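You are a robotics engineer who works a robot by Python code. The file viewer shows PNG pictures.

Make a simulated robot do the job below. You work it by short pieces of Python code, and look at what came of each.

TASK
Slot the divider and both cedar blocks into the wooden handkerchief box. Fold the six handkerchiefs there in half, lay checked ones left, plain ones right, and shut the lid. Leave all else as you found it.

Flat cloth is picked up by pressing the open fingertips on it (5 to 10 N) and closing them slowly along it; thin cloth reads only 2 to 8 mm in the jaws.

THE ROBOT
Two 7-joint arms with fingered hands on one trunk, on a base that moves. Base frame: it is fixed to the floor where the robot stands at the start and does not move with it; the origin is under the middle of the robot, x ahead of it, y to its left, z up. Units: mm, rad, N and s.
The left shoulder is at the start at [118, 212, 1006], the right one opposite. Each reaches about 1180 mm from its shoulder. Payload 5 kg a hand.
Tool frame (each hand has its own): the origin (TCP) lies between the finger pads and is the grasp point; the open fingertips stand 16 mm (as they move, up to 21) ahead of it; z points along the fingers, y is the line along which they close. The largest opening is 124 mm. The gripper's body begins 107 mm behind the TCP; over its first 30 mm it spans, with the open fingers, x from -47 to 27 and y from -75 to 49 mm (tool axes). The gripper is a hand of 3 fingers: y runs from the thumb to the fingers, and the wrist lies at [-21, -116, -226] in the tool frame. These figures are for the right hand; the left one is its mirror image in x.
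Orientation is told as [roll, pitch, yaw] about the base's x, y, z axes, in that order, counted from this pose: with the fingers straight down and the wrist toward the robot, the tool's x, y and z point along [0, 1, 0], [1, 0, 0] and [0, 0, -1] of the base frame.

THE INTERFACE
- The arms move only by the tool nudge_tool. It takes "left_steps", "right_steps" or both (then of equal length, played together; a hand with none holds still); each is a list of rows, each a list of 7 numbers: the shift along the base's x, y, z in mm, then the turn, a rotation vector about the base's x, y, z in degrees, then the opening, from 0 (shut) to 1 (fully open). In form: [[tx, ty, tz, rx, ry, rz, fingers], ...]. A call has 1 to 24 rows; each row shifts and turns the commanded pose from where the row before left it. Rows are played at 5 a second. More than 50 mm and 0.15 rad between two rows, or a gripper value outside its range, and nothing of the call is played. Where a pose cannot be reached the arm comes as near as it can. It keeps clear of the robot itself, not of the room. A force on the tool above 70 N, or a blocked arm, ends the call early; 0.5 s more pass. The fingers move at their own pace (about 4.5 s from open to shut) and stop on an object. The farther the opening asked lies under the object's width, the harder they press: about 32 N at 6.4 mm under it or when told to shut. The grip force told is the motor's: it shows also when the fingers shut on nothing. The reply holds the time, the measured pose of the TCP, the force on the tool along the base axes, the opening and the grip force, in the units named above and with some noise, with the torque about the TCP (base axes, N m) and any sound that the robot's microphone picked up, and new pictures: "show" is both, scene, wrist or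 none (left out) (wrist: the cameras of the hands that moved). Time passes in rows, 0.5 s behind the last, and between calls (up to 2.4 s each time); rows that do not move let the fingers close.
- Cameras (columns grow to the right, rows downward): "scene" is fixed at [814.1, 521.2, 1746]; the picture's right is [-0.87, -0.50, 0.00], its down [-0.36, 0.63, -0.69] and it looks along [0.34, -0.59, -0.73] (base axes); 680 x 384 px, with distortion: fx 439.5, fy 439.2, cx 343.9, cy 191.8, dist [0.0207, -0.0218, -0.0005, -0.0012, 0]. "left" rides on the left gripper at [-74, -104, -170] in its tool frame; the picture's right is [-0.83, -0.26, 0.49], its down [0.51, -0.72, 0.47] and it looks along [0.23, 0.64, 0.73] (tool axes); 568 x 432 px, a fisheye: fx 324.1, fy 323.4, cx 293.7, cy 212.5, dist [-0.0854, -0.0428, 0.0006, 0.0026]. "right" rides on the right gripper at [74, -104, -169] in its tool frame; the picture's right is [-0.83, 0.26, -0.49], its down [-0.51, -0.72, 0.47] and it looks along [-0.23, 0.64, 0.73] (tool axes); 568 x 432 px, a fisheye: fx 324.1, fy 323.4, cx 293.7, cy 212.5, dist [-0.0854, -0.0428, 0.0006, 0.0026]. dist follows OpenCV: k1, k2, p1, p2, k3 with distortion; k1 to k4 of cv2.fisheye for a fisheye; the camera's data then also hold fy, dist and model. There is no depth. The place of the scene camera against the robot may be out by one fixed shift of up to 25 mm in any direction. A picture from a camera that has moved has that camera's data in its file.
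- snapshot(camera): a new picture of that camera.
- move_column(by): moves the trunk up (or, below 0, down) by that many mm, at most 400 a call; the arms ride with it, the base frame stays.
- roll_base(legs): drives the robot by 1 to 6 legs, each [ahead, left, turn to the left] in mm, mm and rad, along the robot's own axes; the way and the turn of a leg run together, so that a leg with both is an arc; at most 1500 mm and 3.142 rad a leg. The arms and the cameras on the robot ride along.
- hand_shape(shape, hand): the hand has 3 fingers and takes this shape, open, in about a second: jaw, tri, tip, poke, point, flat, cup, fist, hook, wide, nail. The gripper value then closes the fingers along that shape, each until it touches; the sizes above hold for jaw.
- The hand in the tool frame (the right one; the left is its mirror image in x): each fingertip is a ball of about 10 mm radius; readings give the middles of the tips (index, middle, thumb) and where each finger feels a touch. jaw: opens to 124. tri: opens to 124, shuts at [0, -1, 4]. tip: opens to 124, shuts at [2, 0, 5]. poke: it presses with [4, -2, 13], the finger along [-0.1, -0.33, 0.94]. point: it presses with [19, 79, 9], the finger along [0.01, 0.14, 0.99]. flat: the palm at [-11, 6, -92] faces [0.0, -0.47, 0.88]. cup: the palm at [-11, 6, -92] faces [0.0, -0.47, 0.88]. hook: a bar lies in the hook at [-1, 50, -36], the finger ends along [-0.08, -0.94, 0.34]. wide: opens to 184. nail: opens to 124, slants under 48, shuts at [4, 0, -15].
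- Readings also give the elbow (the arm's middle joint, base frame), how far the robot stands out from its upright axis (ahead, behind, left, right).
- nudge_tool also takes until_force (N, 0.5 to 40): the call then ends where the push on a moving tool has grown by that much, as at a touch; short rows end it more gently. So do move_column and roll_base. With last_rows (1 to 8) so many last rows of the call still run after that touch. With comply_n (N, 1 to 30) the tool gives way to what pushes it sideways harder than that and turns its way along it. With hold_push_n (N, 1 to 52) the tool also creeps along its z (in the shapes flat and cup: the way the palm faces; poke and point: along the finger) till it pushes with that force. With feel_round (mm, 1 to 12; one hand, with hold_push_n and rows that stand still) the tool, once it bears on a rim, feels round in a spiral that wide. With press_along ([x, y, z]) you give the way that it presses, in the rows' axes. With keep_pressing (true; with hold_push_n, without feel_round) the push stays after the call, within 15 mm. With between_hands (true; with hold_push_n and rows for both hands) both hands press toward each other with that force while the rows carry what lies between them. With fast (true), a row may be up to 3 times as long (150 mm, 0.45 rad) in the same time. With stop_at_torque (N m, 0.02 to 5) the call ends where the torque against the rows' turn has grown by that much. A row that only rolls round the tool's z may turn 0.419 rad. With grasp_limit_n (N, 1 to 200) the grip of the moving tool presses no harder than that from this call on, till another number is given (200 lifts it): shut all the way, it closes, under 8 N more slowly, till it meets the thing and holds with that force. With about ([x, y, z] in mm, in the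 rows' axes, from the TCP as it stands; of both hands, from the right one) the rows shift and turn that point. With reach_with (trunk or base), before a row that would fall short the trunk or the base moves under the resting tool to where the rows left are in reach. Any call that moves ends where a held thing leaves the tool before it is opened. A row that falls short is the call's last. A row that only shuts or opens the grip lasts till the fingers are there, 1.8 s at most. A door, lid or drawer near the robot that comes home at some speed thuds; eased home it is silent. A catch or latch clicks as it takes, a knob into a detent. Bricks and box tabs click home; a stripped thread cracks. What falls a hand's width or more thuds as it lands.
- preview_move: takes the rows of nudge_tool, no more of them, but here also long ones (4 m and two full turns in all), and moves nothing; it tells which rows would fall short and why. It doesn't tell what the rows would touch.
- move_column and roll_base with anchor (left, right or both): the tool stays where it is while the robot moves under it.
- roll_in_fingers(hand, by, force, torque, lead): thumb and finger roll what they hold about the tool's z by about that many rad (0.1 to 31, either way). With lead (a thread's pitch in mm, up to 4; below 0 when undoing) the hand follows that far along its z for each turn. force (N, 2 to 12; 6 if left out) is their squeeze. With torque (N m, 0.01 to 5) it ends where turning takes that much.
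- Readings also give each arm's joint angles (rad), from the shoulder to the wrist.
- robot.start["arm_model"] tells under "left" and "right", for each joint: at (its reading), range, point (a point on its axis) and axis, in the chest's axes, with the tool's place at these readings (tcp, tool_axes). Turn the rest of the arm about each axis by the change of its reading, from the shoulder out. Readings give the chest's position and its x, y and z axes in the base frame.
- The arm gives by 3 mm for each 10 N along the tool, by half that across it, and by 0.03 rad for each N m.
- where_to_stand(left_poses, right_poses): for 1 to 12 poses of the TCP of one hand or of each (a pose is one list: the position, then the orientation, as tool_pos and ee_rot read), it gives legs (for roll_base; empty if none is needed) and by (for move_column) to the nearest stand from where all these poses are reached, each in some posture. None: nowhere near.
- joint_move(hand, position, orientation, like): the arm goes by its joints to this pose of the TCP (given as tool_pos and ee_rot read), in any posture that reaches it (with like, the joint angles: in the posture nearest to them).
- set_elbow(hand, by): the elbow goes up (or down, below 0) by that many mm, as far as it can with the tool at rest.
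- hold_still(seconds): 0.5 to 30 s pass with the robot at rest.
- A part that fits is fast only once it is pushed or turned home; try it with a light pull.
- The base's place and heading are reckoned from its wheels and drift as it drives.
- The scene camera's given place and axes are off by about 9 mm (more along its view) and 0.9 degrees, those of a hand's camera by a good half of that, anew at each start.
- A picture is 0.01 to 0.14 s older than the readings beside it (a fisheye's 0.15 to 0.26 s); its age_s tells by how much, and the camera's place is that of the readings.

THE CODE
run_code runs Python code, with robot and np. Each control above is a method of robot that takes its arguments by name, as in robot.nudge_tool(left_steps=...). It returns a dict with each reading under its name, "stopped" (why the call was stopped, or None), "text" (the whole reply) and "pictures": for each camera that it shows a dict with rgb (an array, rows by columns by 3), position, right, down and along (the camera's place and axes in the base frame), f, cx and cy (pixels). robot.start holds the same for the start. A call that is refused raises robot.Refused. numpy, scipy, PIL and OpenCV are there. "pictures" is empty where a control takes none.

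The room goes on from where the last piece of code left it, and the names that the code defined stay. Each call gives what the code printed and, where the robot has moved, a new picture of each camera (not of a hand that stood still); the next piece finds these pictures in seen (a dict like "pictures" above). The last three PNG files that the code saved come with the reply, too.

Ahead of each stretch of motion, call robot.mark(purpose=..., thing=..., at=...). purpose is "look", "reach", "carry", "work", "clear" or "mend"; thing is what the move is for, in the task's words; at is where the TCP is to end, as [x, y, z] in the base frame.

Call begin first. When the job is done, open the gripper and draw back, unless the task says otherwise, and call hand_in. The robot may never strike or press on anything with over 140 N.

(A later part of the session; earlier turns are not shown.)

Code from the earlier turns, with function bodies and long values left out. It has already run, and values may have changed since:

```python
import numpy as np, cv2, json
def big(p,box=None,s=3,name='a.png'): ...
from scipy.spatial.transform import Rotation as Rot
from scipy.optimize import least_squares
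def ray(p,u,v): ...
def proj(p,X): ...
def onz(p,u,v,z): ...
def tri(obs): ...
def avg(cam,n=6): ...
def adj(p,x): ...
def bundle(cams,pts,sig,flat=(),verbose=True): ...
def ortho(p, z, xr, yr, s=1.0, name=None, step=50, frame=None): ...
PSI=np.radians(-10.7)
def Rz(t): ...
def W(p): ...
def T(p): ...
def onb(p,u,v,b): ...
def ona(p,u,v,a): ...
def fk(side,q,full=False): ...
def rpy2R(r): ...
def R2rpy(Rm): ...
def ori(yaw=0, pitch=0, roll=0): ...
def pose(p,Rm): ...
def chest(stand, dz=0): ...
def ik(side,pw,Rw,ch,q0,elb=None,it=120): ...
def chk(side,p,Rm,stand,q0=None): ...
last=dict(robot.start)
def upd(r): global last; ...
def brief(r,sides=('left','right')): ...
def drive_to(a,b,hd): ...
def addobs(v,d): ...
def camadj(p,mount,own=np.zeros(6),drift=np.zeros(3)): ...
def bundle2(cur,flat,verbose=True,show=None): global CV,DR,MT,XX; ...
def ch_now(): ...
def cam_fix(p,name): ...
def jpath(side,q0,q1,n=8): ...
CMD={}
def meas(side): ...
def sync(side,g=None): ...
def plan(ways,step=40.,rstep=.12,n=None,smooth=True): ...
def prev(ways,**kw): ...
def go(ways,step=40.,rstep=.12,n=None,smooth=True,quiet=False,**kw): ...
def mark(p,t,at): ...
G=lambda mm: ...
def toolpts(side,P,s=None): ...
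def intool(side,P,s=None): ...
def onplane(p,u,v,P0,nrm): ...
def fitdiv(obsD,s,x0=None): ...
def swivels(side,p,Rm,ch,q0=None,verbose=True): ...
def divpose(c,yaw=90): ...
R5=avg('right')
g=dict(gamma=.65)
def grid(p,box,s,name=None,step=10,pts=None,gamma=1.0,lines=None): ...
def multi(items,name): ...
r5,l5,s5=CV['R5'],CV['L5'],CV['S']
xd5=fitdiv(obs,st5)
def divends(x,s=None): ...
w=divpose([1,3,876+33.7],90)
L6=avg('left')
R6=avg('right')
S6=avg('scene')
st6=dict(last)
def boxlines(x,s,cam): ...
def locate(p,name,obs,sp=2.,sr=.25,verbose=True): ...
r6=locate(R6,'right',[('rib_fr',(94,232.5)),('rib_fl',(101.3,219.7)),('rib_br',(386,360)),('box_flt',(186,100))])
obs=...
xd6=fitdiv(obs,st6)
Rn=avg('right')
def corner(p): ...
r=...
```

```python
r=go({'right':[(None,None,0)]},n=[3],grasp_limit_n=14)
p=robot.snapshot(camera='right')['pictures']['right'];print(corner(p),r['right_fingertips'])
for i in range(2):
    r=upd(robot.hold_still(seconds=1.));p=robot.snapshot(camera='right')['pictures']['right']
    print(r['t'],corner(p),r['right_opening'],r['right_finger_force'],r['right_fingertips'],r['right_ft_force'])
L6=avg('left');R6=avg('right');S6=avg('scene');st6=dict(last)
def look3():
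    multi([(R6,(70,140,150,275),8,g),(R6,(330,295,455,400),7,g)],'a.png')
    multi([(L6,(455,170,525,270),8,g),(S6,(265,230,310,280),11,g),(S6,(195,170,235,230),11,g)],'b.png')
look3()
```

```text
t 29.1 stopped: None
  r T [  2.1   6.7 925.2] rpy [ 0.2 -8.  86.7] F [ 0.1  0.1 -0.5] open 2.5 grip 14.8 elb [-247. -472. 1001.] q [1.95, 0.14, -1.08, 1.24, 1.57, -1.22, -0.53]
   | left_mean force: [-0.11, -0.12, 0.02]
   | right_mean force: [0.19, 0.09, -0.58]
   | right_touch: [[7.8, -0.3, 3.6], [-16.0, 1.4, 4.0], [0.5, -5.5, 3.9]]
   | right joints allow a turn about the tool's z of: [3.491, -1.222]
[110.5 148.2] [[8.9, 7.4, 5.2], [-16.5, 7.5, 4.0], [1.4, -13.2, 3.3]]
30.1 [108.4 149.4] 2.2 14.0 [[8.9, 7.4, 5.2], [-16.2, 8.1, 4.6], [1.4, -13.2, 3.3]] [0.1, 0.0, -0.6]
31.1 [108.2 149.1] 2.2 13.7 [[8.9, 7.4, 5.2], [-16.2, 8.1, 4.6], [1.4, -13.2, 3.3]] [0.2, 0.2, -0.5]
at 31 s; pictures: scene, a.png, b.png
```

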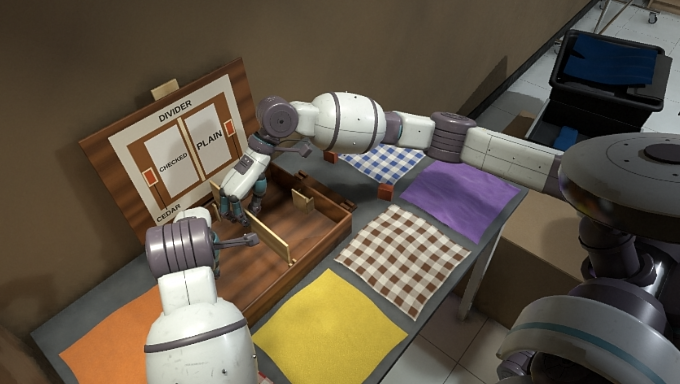

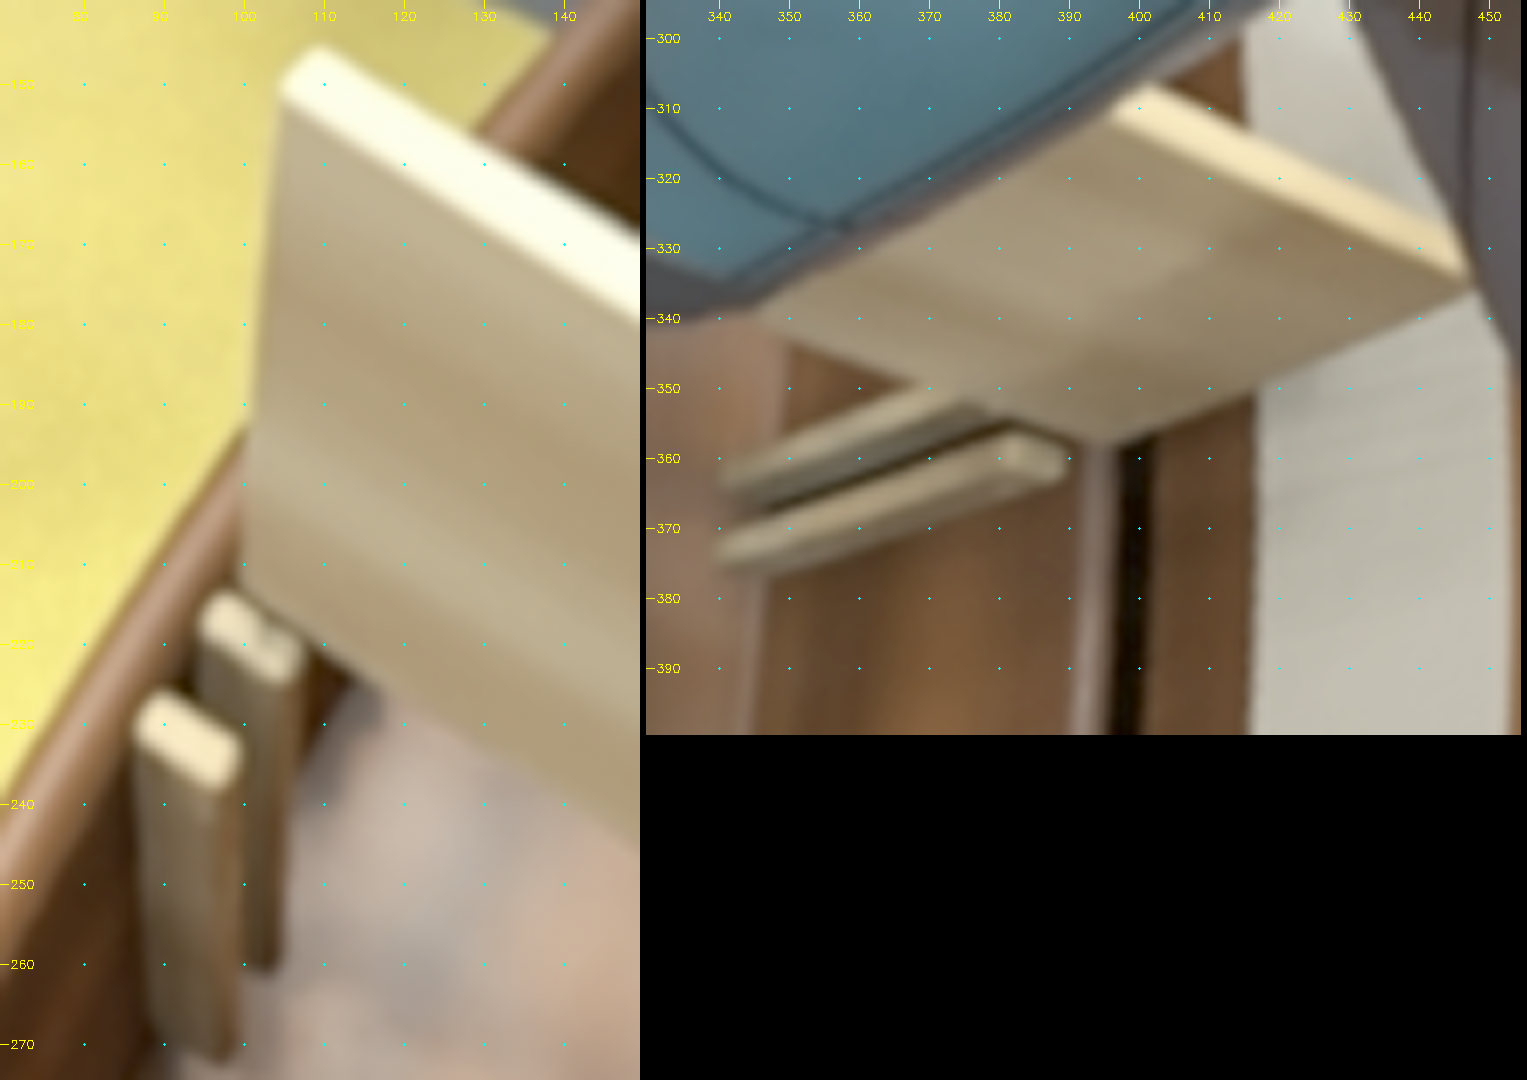

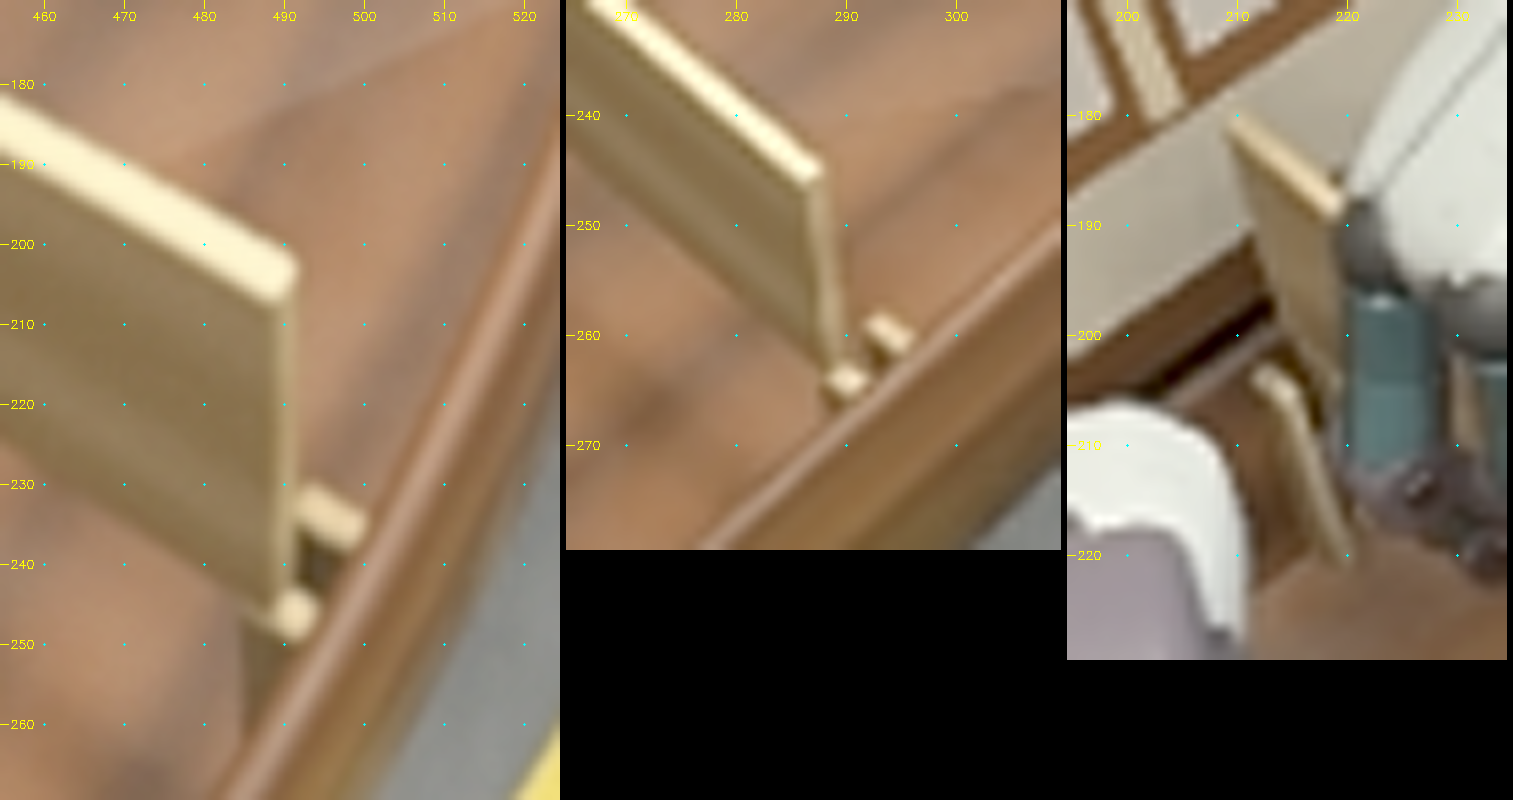

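```python
r6=locate(R6,'right',[('rib_fr',(93,232)),('rib_fl',(100.7,219.3)),('rib_br',(385,360)),('box_flt',(185.3,100))])
obs=[(r6,(1,1,-1),(109.5,144.7),1),(r6,(1,-1,-1),(104.2,150.7),1),(r6,(1,-1,1),(99,213),.7),(r6,(-1,-1,1),(396,359),1),(r6,(-1,-1,-1),(449.5,335.3),.7),
 (l5,(1,1,-1),(489.3,207.5),1),(l5,(1,-1,-1),(492,202),1),(l5,(1,1,1),(488.7,246.3),.5),
 (s5,(1,1,-1),(286.3,246.3),1),(s5,(1,-1,-1),(288.2,244.5),1),(s5,(1,1,1),(288.3,264),.5),(s5,(-1,1,-1),(208.8,180.8),.7)]
xd6=fitdiv(obs,st6);e=divends(xd6,st6);print(e)
def shift_turn(side,d,yaw=0,tilt_a=0,tilt_b=0,about=None):
    """new (pT,R) from the commanded pose: turn about a table-frame point, then shift"""
    p,Rm,_=CMD[side];pT=T(p);Q=Rot.from_rotvec(np.radians([tilt_a,tilt_b,yaw])).as_matrix()
    c=pT if about is None else np.array(about,float)
    return c+Q@(pT-c)+d,Rz(PSI)@Q@Rz(-PSI)@Rm
mid=(e['fb']+e['bb'])/2;yaw=-np.degrees(np.arctan2(e['bb'][1]-e['fb'][1],e['bb'][0]-e['fb'][0]))
print(mid,yaw)
w=shift_turn('right',[1.5-mid[0],3-mid[1],0],yaw=yaw,about=mid)
r=go({'right':[(*w,0)]},n=[3])
L6=avg('left');R6=avg('right');S6=avg('scene');st6=dict(last);print(corner(R6))
look3()
```

```text
cam [1.43, -0.81, -0.22, -0.08, 0.04, 0.3] res [0.5, 0.0, 0.8, -0.2, 0.1, 0.7, -1.6, -0.6]
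[ 0.4 -4.6 14.6] [ 6.6 -1.2 -0.6] [287.7   6.   67.4] [-0.1  0.2 -0.2 -0.3  0.3  0.3 -0.6 -0.1  0.6  0.1 -0.2 -0.2  0.3 -0.1
 -0.3 -0.  -0.5  0.3 -0.4  0.5 -0.1 -0.1 -0.3 -0.2  0.1 -0.  -0.6]
{'fb': array([-141.6,   11.9,  873.9]), 'bb': array([145.7,  -2. , 878.9]), 'ft': array([-142.8,   10.3,  941.3]), 'bt': array([144.5,  -3.6, 946.2])}
[  2.1   5.  876.4] 2.7713204402829863
t 31.9 stopped: None
  r T [  2.1   5.2 924.9] rpy [ 0.1 -8.1 89.4] F [ 0.5 -0.2 -0.7] open 2.2 grip 14.5 elb [-247. -468. 1000.] q [1.95, 0.13, -1.07, 1.22, 1.6, -1.25, -0.6]
   | right_touch: [[8.8, -0.2, 4.1], [-16.5, 1.0, 3.4], [0.8, -4.2, 4.4]]
   | right joints allow a turn about the tool's z of: [3.491, -1.222]
[108.  149.1]
at 32 s; pictures: scene, a.png, b.png
```

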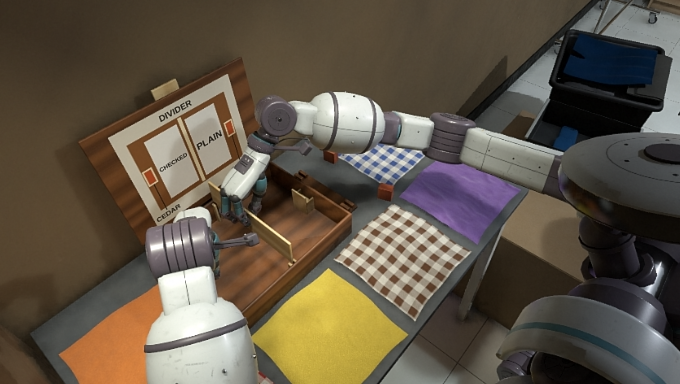

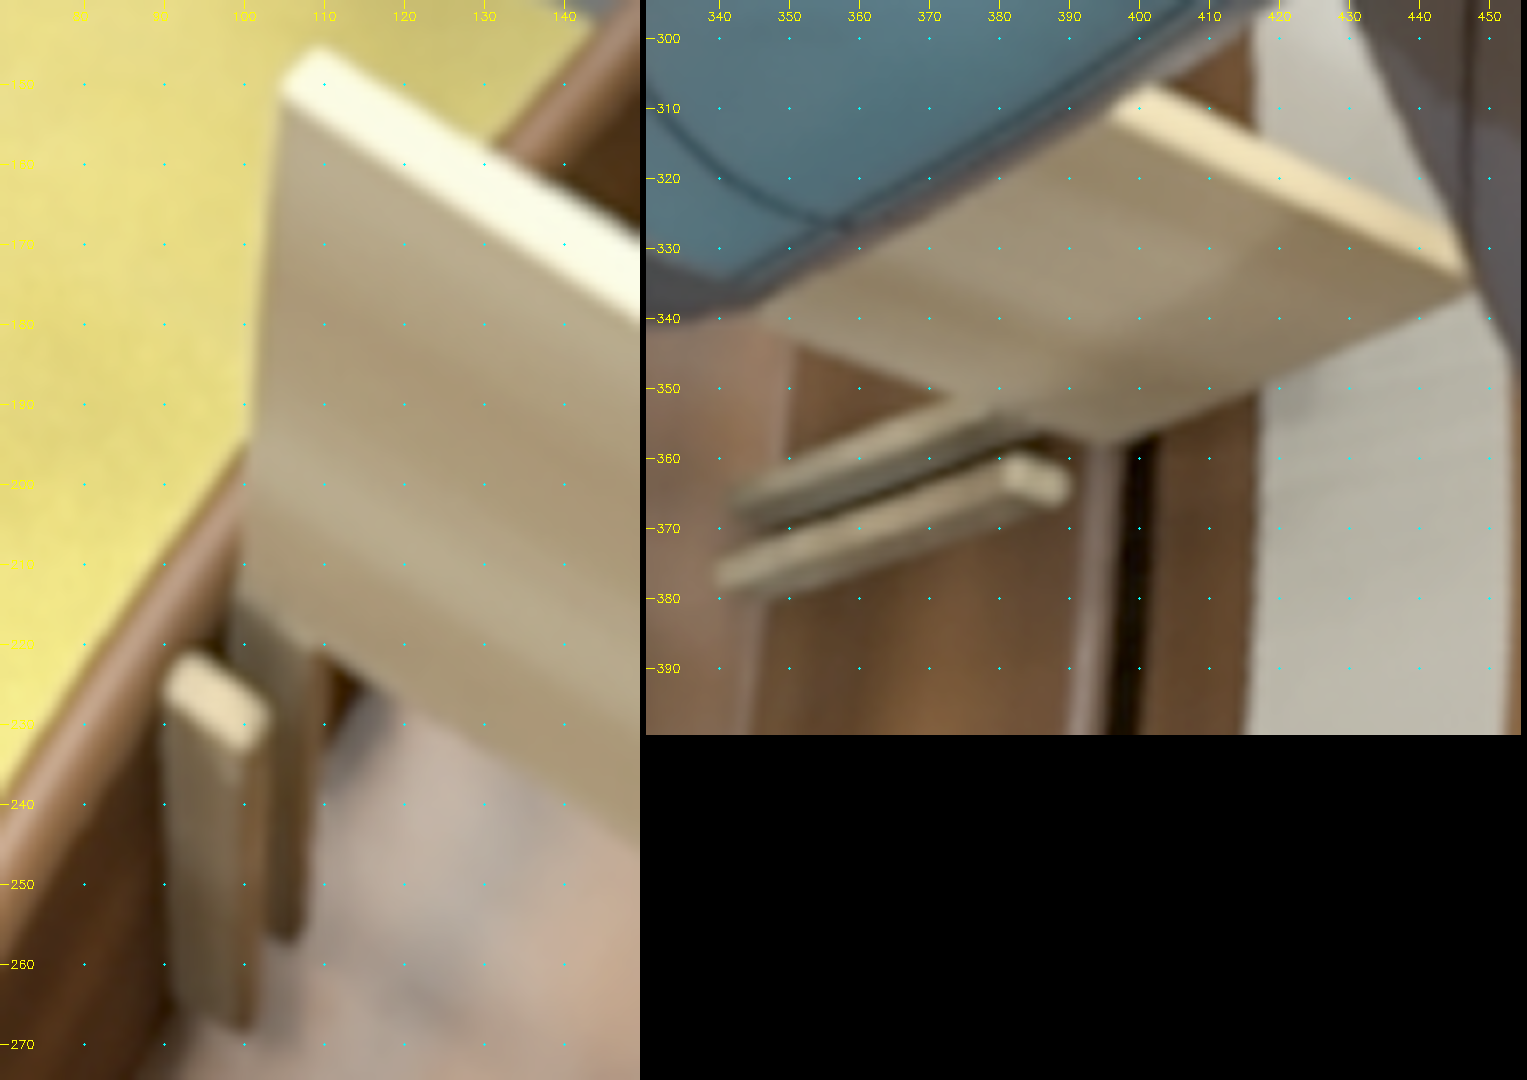

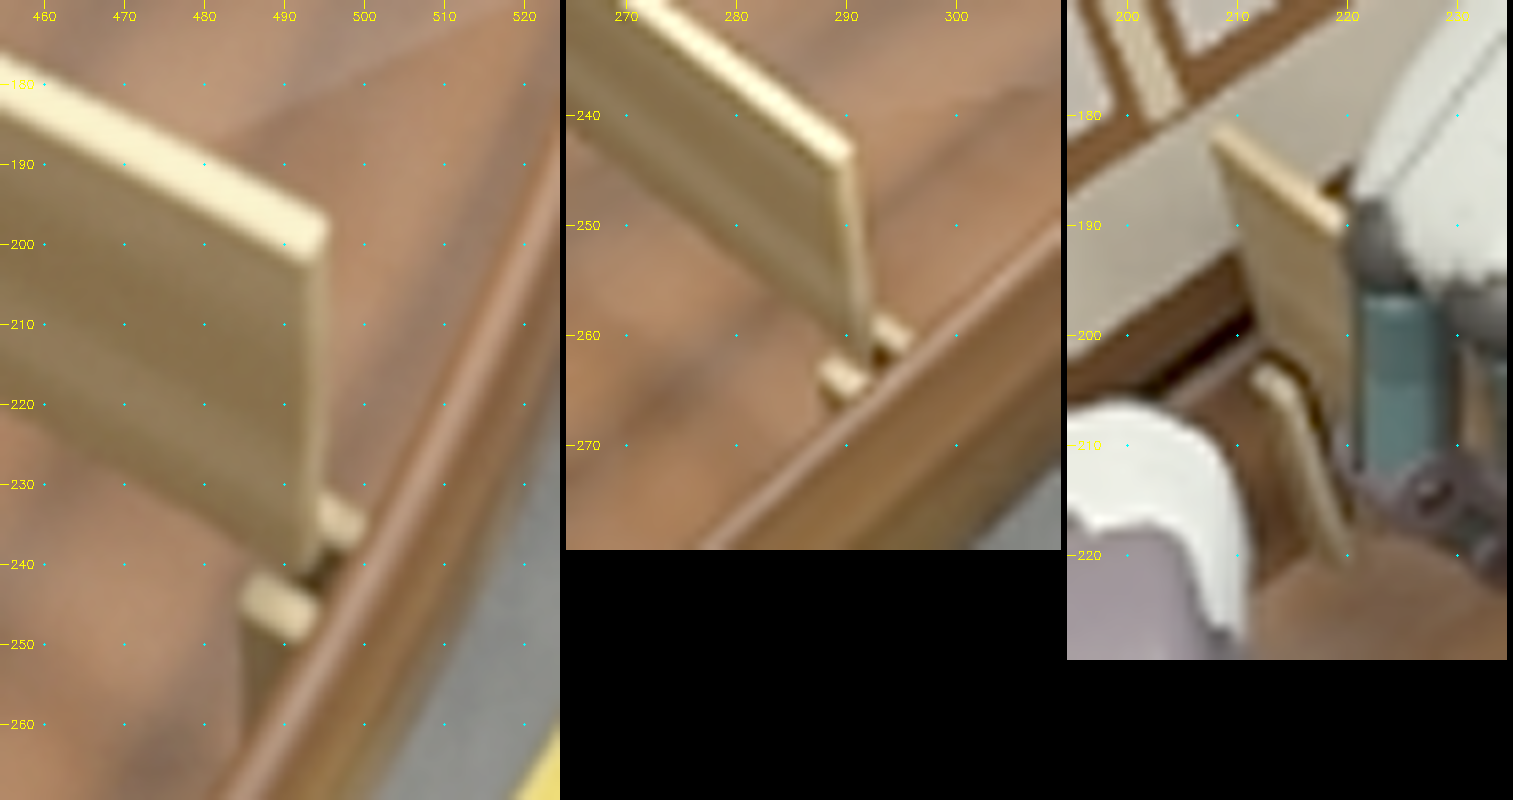

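```python
w=shift_turn('right',[-1,0,-8]);w2=shift_turn('right',[-1,0,-24])
r=go({'right':[(*w,0),(*w2,0)]},step=4,until_force=3);print(r['right_wrist_torque'])
L6=avg('left');R6=avg('right');S6=avg('scene');st6=dict(last);print(corner(R6))
look3()
```

```text
t 33.2 stopped: stopped in row 4 (right hand): the force on the tool changed by as much as was asked; the commanded pose now lies on the row's line, as far along as the tool got
  r T [  0.6   5.6 918.1] rpy [ 0.2 -8.  89.4] F [ 0.4 -0.1 -0.4] open 2.3 grip 14.1 elb [-247. -469.  997.] q [1.94, 0.14, -1.08, 1.22, 1.6, -1.24, -0.6]
   | right_touch: [[8.1, 0.4, 3.8], [-16.1, 0.8, 3.8], [0.4, -4.9, 4.0]]
   | right joints allow a turn about the tool's z of: [3.491, -1.222]
   | stopped in row 4 (right hand): the force on the tool changed by as much as was asked; the commanded pose now lies on the row's line, as far along as the tool got
[-0.01, 0.04, 0.05]
[106.8 150.4]
at 33 s; pictures: scene, right, a.png, b.png
```

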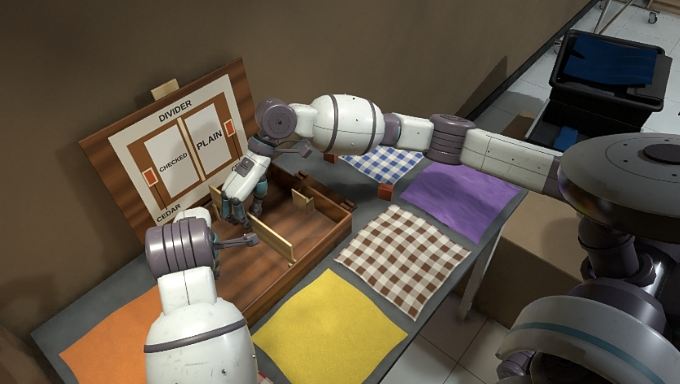

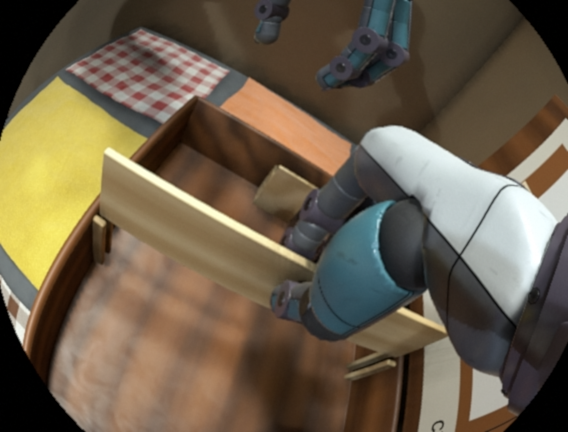

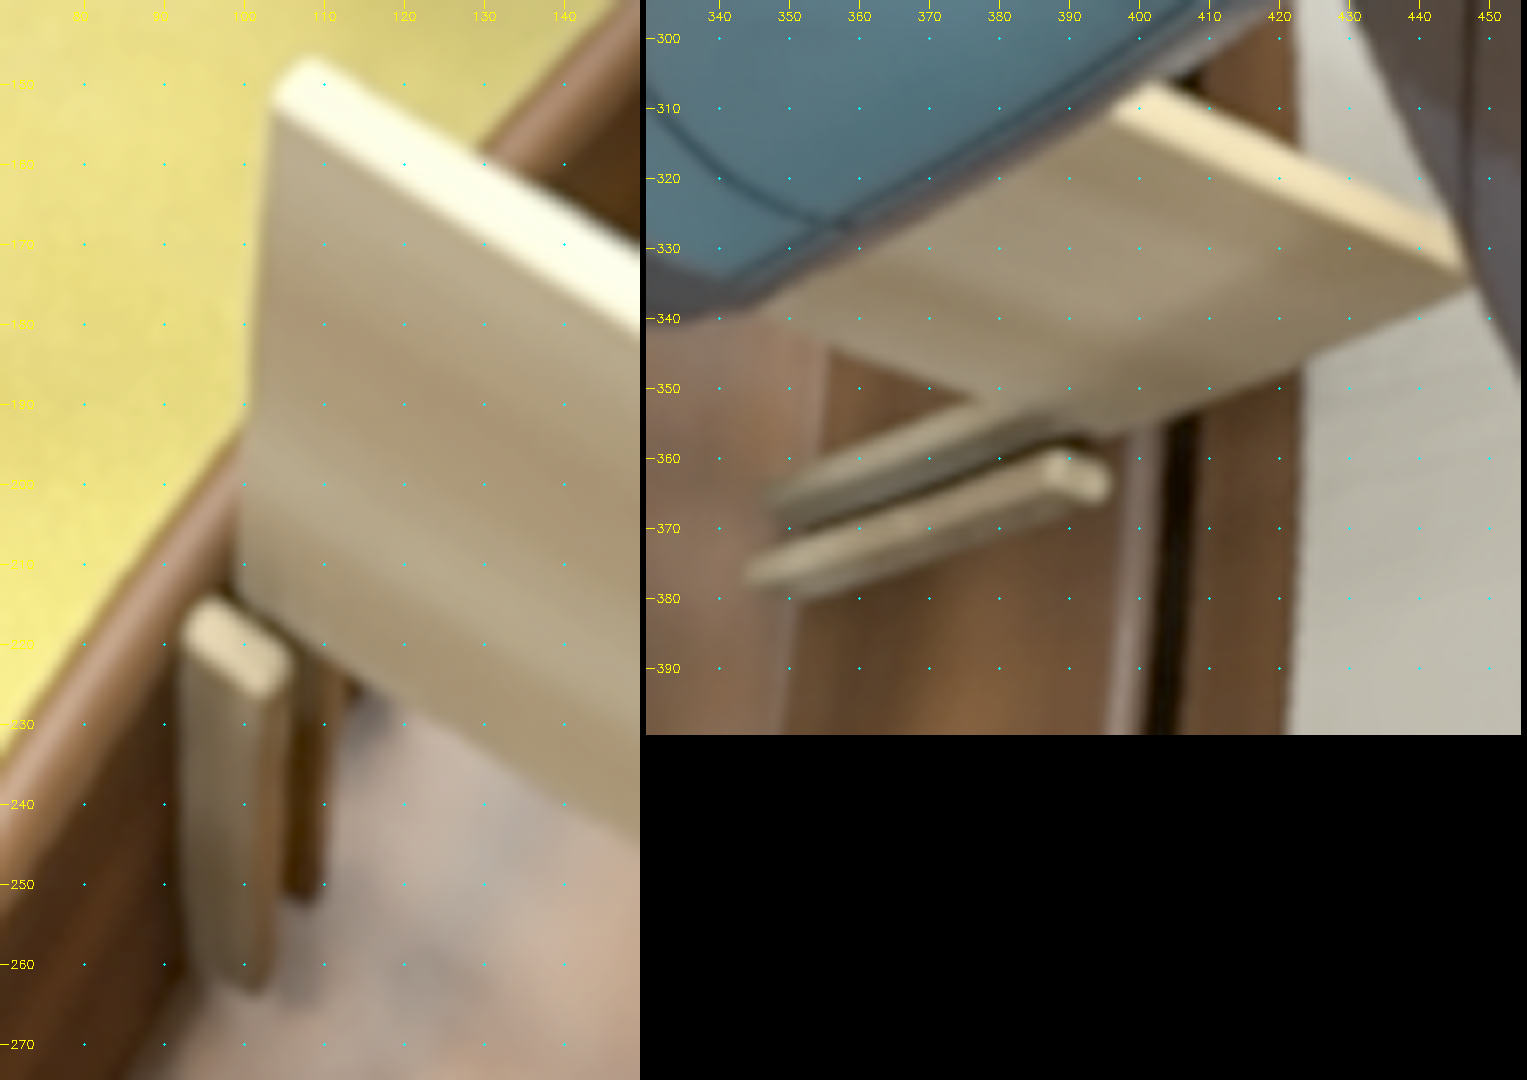

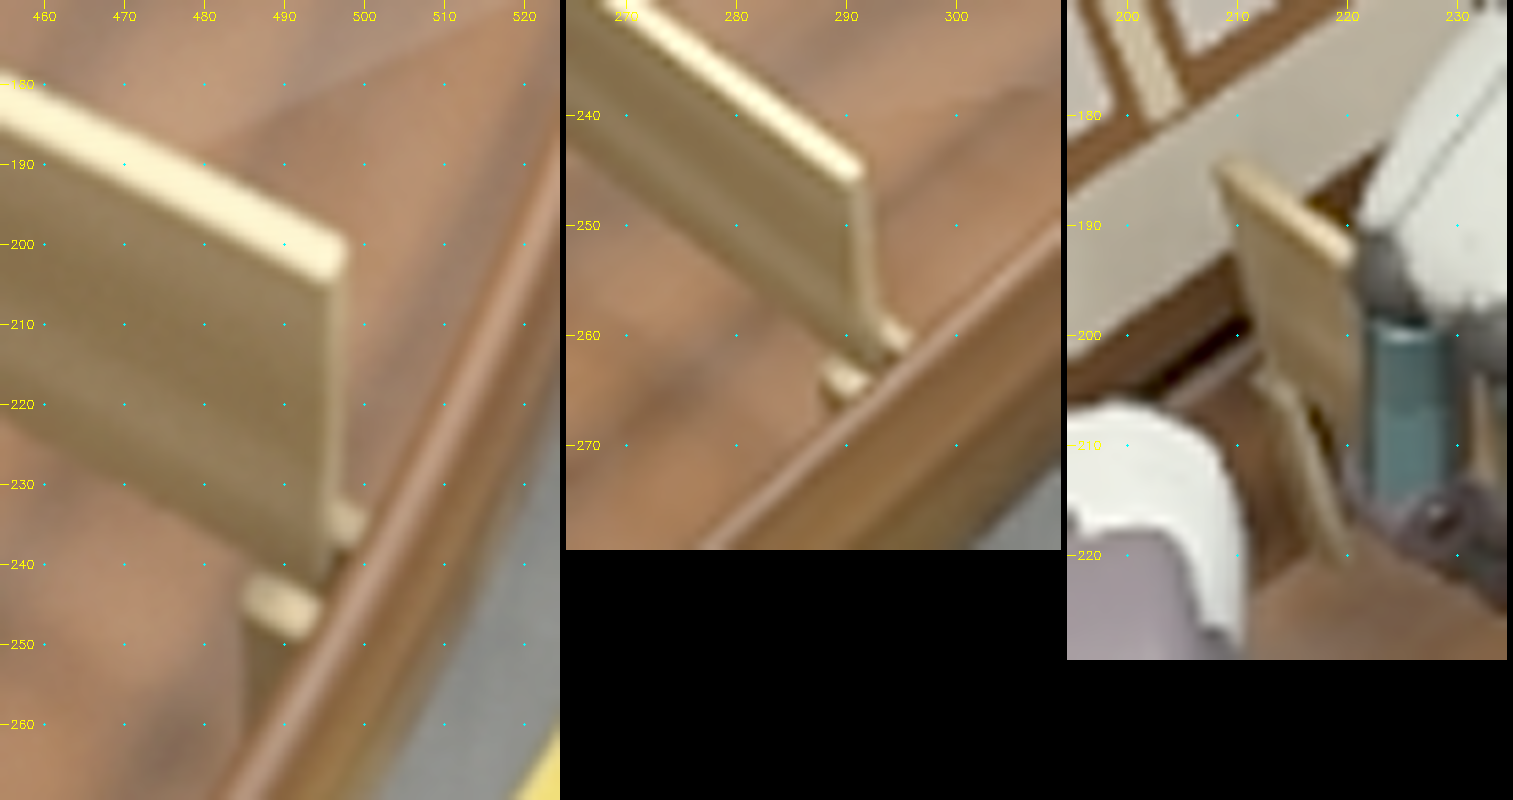

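```python
r6=locate(R6,'right',[('rib_fr',(99,220)),('rib_br',(391,362.5)),('box_flt',(195.7,96))])
obs=[(r6,(1,1,-1),(108.5,146),1),(r6,(1,-1,-1),(103,152),1),(r6,(1,-1,1),(98.7,213.5),.7),(r6,(-1,-1,1),(394,357.7),1),(r6,(-1,-1,-1),(448.5,335),.7),
 (l5,(1,1,-1),(495.7,205.3),1),(l5,(1,-1,-1),(498.3,199.7),1),(l5,(1,1,1),(494.3,242),1),
 (s5,(1,1,-1),(290,246.5),1),(s5,(1,-1,-1),(292,244.7),1),(s5,(1,1,1),(292,263),.5),(s5,(-1,1,-1),(208,184.8),.7)]
xd6=fitdiv(obs,st6);e=divends(xd6,st6);print(e)
print('R cam alone: right face',T(onz(r6,98.7,213.5,e['fb'][2])),T(onz(r6,394,357.7,e['bb'][2])))
print('right rib inner edge',T(onz(r6,96.5,213.5,867)),T(onz(r6,106,221,867)),T(onz(r6,388.5,358.3,867)),T(onz(r6,396,361.5,867)))
print('L cam: left face',T(onz(l5,494.3,242,e['fb'][2])),'left rib inner edge',T(onz(l5,487,241,867)),T(onz(l5,494.5,245.5,867)),'right rib inner',T(onz(l5,490.5,235,867)),T(onz(l5,497.5,238.7,867)))
multi([(R6,(85,200,120,235),20,g),(R6,(370,340,410,375),20,g)],'a.png')
```

```text
cam [1.07, -1.6, -0.64, 0.0, 0.01, 0.07] res [0.4, 0.1, -0.0, 0.2, -0.3, -0.3]
[ 0.8 -5.4 15.7] [ 6.8 -0.8 -0.9] [287.5   5.9  67. ] [-0.4  0.1 -0.2 -0.4 -0.5  0.6 -0.1  0.3  0.1 -0.4 -0.3 -0.5 -0.3 -0.2
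 -0.4  1.  -0.3 -0.1 -0.4  0.1 -0.   0.2 -0.2 -0.1 -0.  -0.2 -1. ]
{'fb': array([-143.6,    2.5,  866.6]), 'bb': array([143.9,   3.7, 870. ]), 'ft': array([-144.4,    1.1,  933.6]), 'bt': array([143.1,   2.3, 937. ])}
R cam alone: right face [-143.5    0.5  866.6] [143.9   1.2 870. ]
right rib inner edge [-144.9   -0.9  867. ] [-134.4   -1.5  867. ] [139.2   0.3 867. ] [150.4  -0.6 867. ]
L cam: left face [-143.4    4.3  866.6] left rib inner edge [-135.4    7.6  867. ] [-145.8    7.7  867. ] right rib inner [-135.5   -0.2  867. ] [-145.1   -0.5  867. ]
at 33 s; pictures: a.png
```

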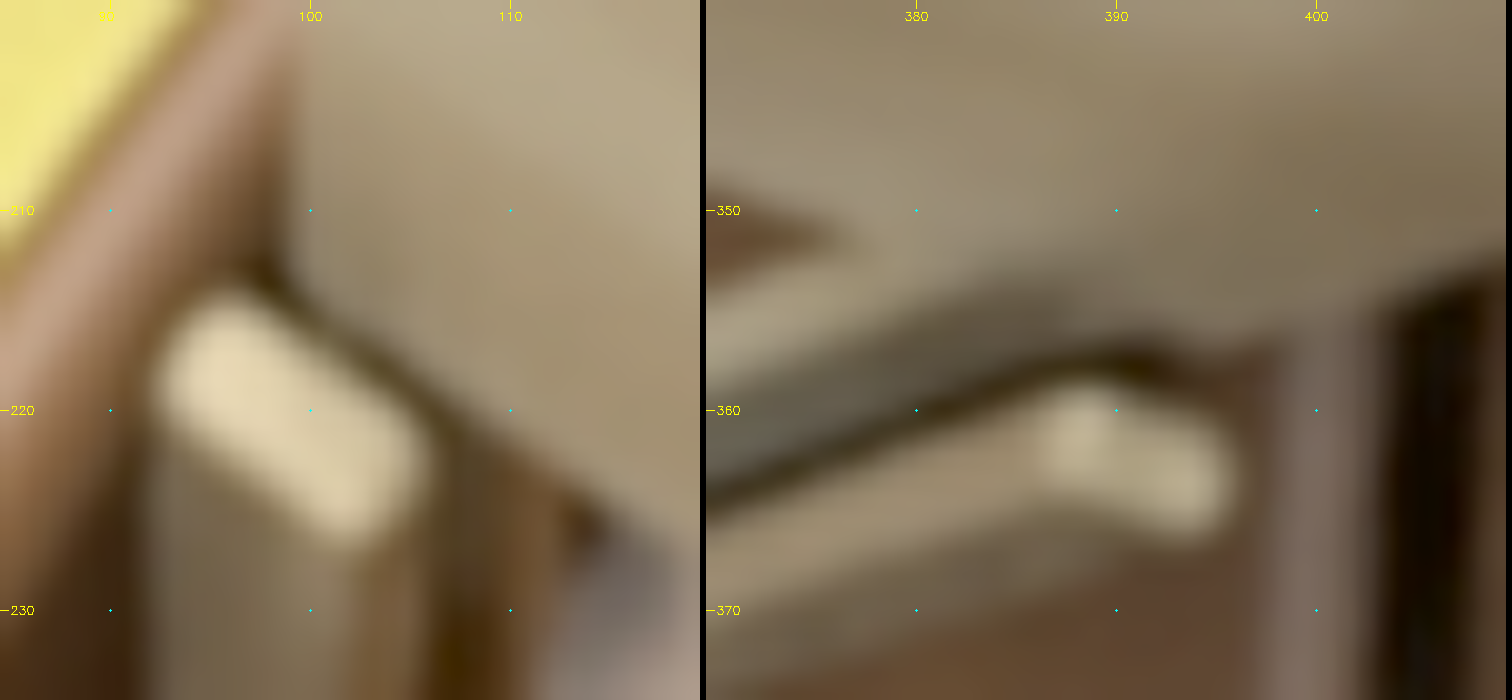

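```python
w=shift_turn('right',[0.5,0.8,0],yaw=-0.15);CM=w
r=go({'right':[(*w,0),(w[0]+[0,0,-16],w[1],0)]},step=3,until_force=4,smooth=False);print(r['right_wrist_torque'])
L6=avg('left');R6=avg('right');S6=avg('scene');st6=dict(last);print(corner(R6))
look3()
```

```text
t 35.0 stopped: None
  r T [ -0.4   5.7 902.7] rpy [ 0.  -8.  89.5] F [-2.8  0.1  0.5] open 2.4 grip 14.4 elb [-249. -470.  987.] q [1.92, 0.14, -1.08, 1.23, 1.59, -1.23, -0.61]
   | right_touch: [[8.9, 0.2, 4.1], [-16.2, 1.0, 4.1], [2.1, -6.1, 4.8]]
   | right joints allow a turn about the tool's z of: [3.491, -1.222]
[-0.06, -0.03, 0.06]
[102.4 164.6]
at 35 s; pictures: scene, right, a.png, b.png
```

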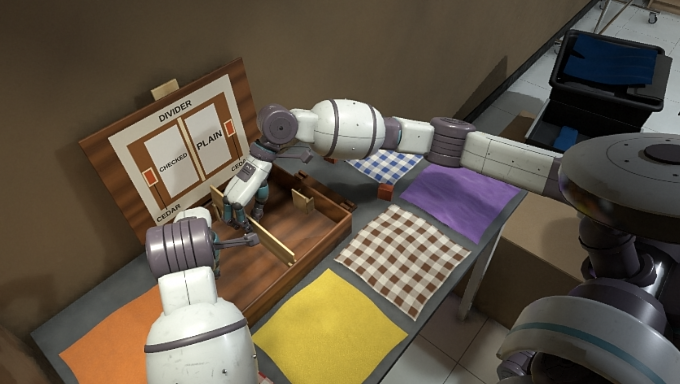

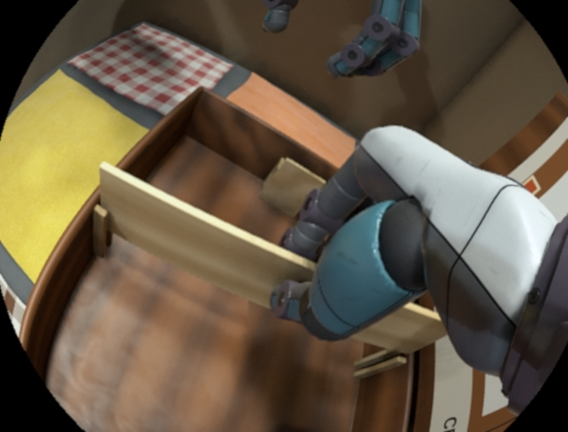

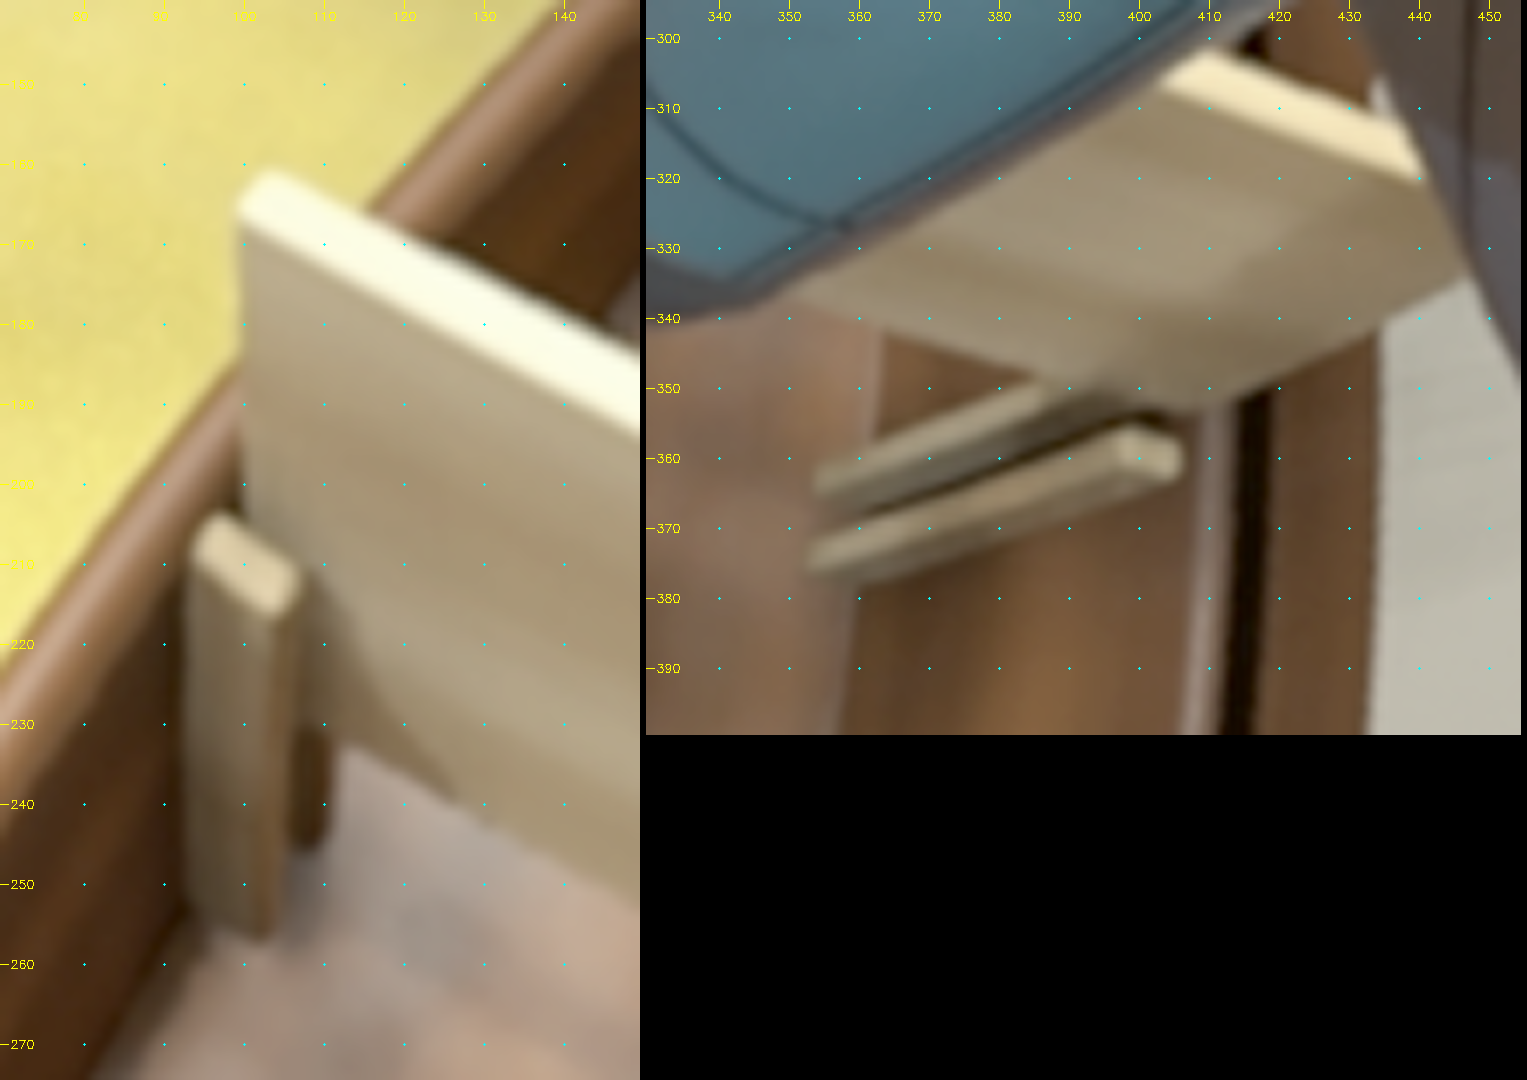

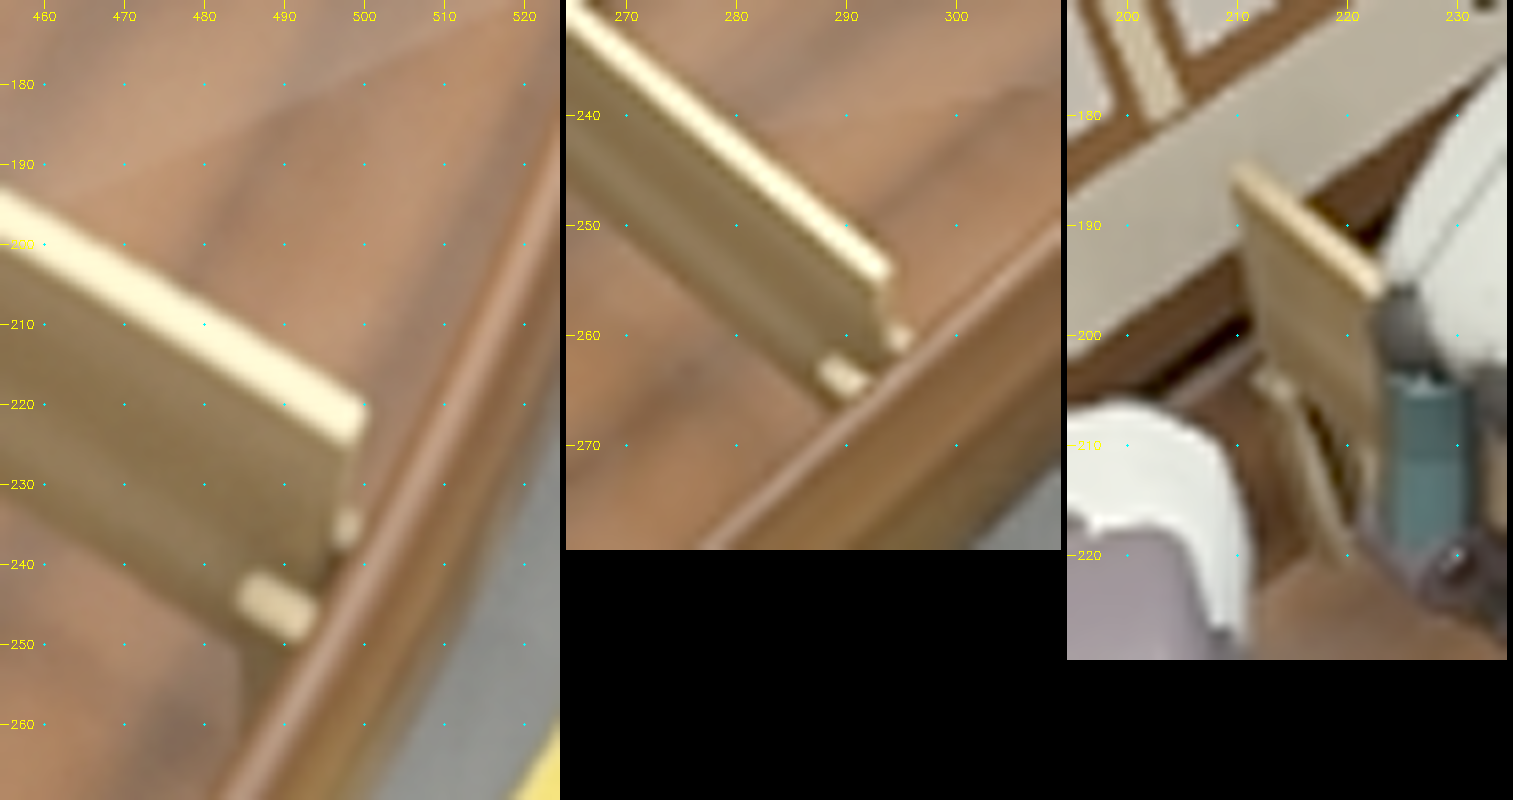

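```python
r6=locate(R6,'right',[('rib_fr',(100,210)),('rib_br',(402,359.3)),('box_flt',(201.5,86.5))])
obs=[(r6,(1,1,-1),(103.5,160.2),1),(r6,(1,-1,-1),(98.5,165.7),1),(r6,(-1,-1,1),(407.5,354.3),1),
 (l5,(1,1,-1),(498.3,225.5),1),(l5,(1,-1,-1),(501,220),1),
 (s5,(1,1,-1),(292.8,255.7),1),(s5,(1,-1,-1),(294.5,253.8),1),(s5,(-1,1,-1),(209.5,185.3),.7)]
xd6=fitdiv(obs,st6);e=divends(xd6,st6);print(e)
print('R cam alone: back corner',T(onz(r6,407.5,354.3,867)),T(onz(r6,407.5,354.3,871)))
print('right rib inner edge',T(onz(r6,399.5,355,867)),T(onz(r6,406.5,358,867)),'wall inner',T(onz(r6,408.5,360,871)))
multi([(R6,(380,335,425,375),20,g),(S6,(203,192,228,222),24,g)],'a.png')
```

```text
cam [0.83, -0.49, 0.37, -0.11, -0.0, 0.07] res [0.6, -0.2, 0.1, 0.4, -0.8, -0.2]
[ 0.9 -4.6 14.2] [ 6.  -6.9 -1.1] [287.4   6.   68. ] [-0.4 -0.1 -0.5  0.1 -0.   0.  -0.2 -0.  -0.3  0.4 -0.9 -0.6 -0.7 -0.3
 -0.2 -0.2 -0.1  0.  -0. ]
{'fb': array([-139.8,    4.4,  836.8]), 'bb': array([145.4,   4.2, 871.8]), 'ft': array([-148.1,    2.1,  904.3]), 'bt': array([137.2,   1.8, 939.2])}
R cam alone: back corner [150.9   4.3 867. ] [146.3   1.7 871. ]
right rib inner edge [139.    0.4 867. ] [149.6  -0.2 867. ] wall inner [148.2  -4.2 871. ]
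at 35 s; pictures: a.png
```

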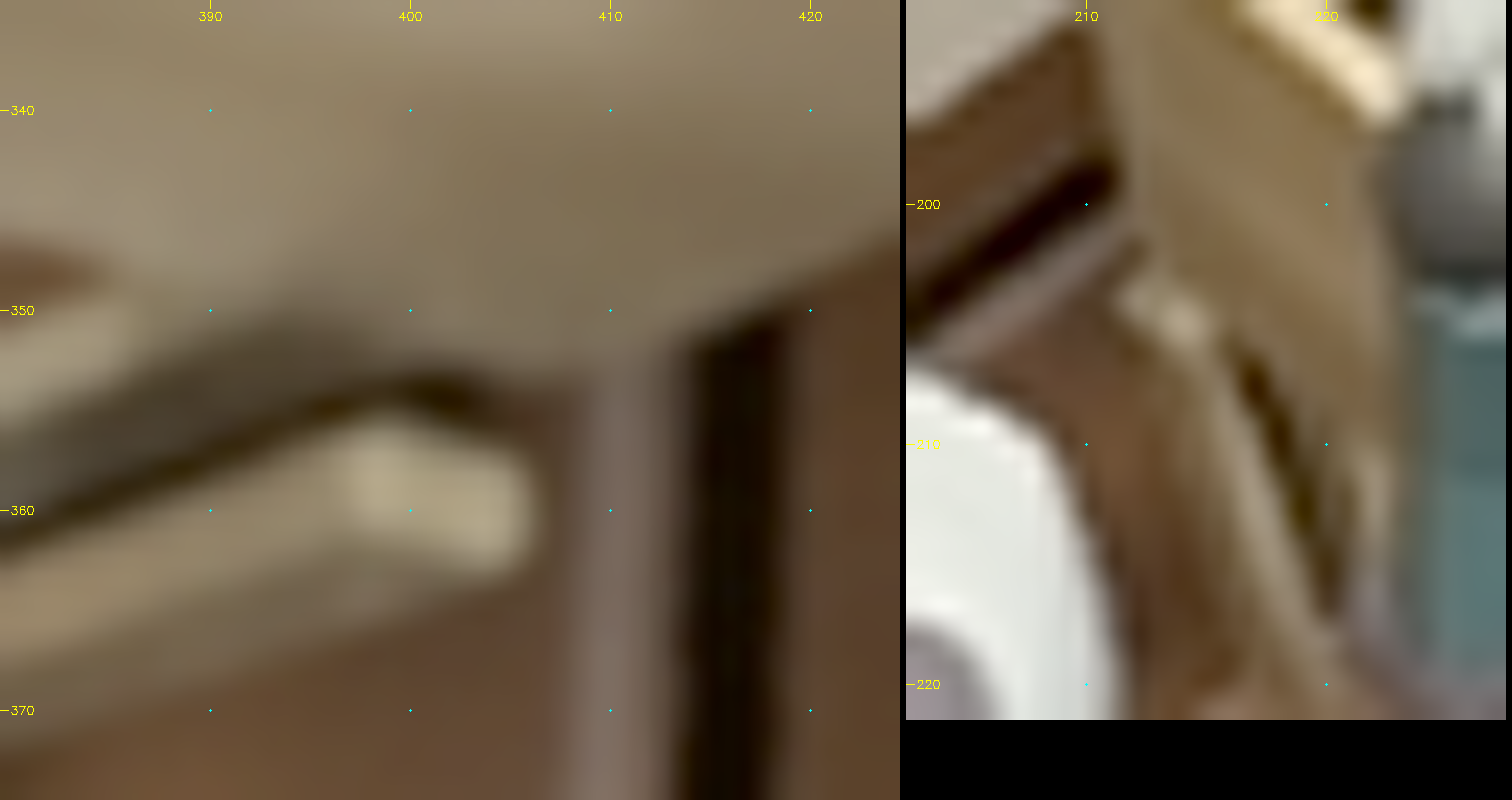

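```python
sync('right')
w=shift_turn('right',[-1.5,-1.3,1.0],yaw=-0.52,tilt_b=5.0,about=e['bb'])
print(w[0])
r=go({'right':[(*w,0)]},n=[4]);print(r['right_wrist_torque'])
R6=avg('right');S6=avg('scene');st6=dict(last)
multi([(R6,(70,140,150,275),6,g),(R6,(360,320,425,385),11,g),(S6,(203,182,228,222),14,g)],'a.png')
```

```text
[  1.4   5.7 916.3]
t 36.2 stopped: None
  r T [  2.3   6.4 915.6] rpy [ 5.  -7.8 87.9] F [0.  0.4 0.1] open 3.8 grip 14.3 elb [-246. -457.  997.] q [1.94, 0.11, -1.06, 1.15, 1.64, -1.28, -0.59]
   | right_touch: [[8.9, -0.1, 3.4], [-15.8, 1.1, 3.7], [1.1, -6.3, 2.7]]
   | right joints allow a turn about the tool's z of: [3.316, -0.873]
[-0.1, 0.0, 0.07]
at 36 s; pictures: scene, right, a.png
```

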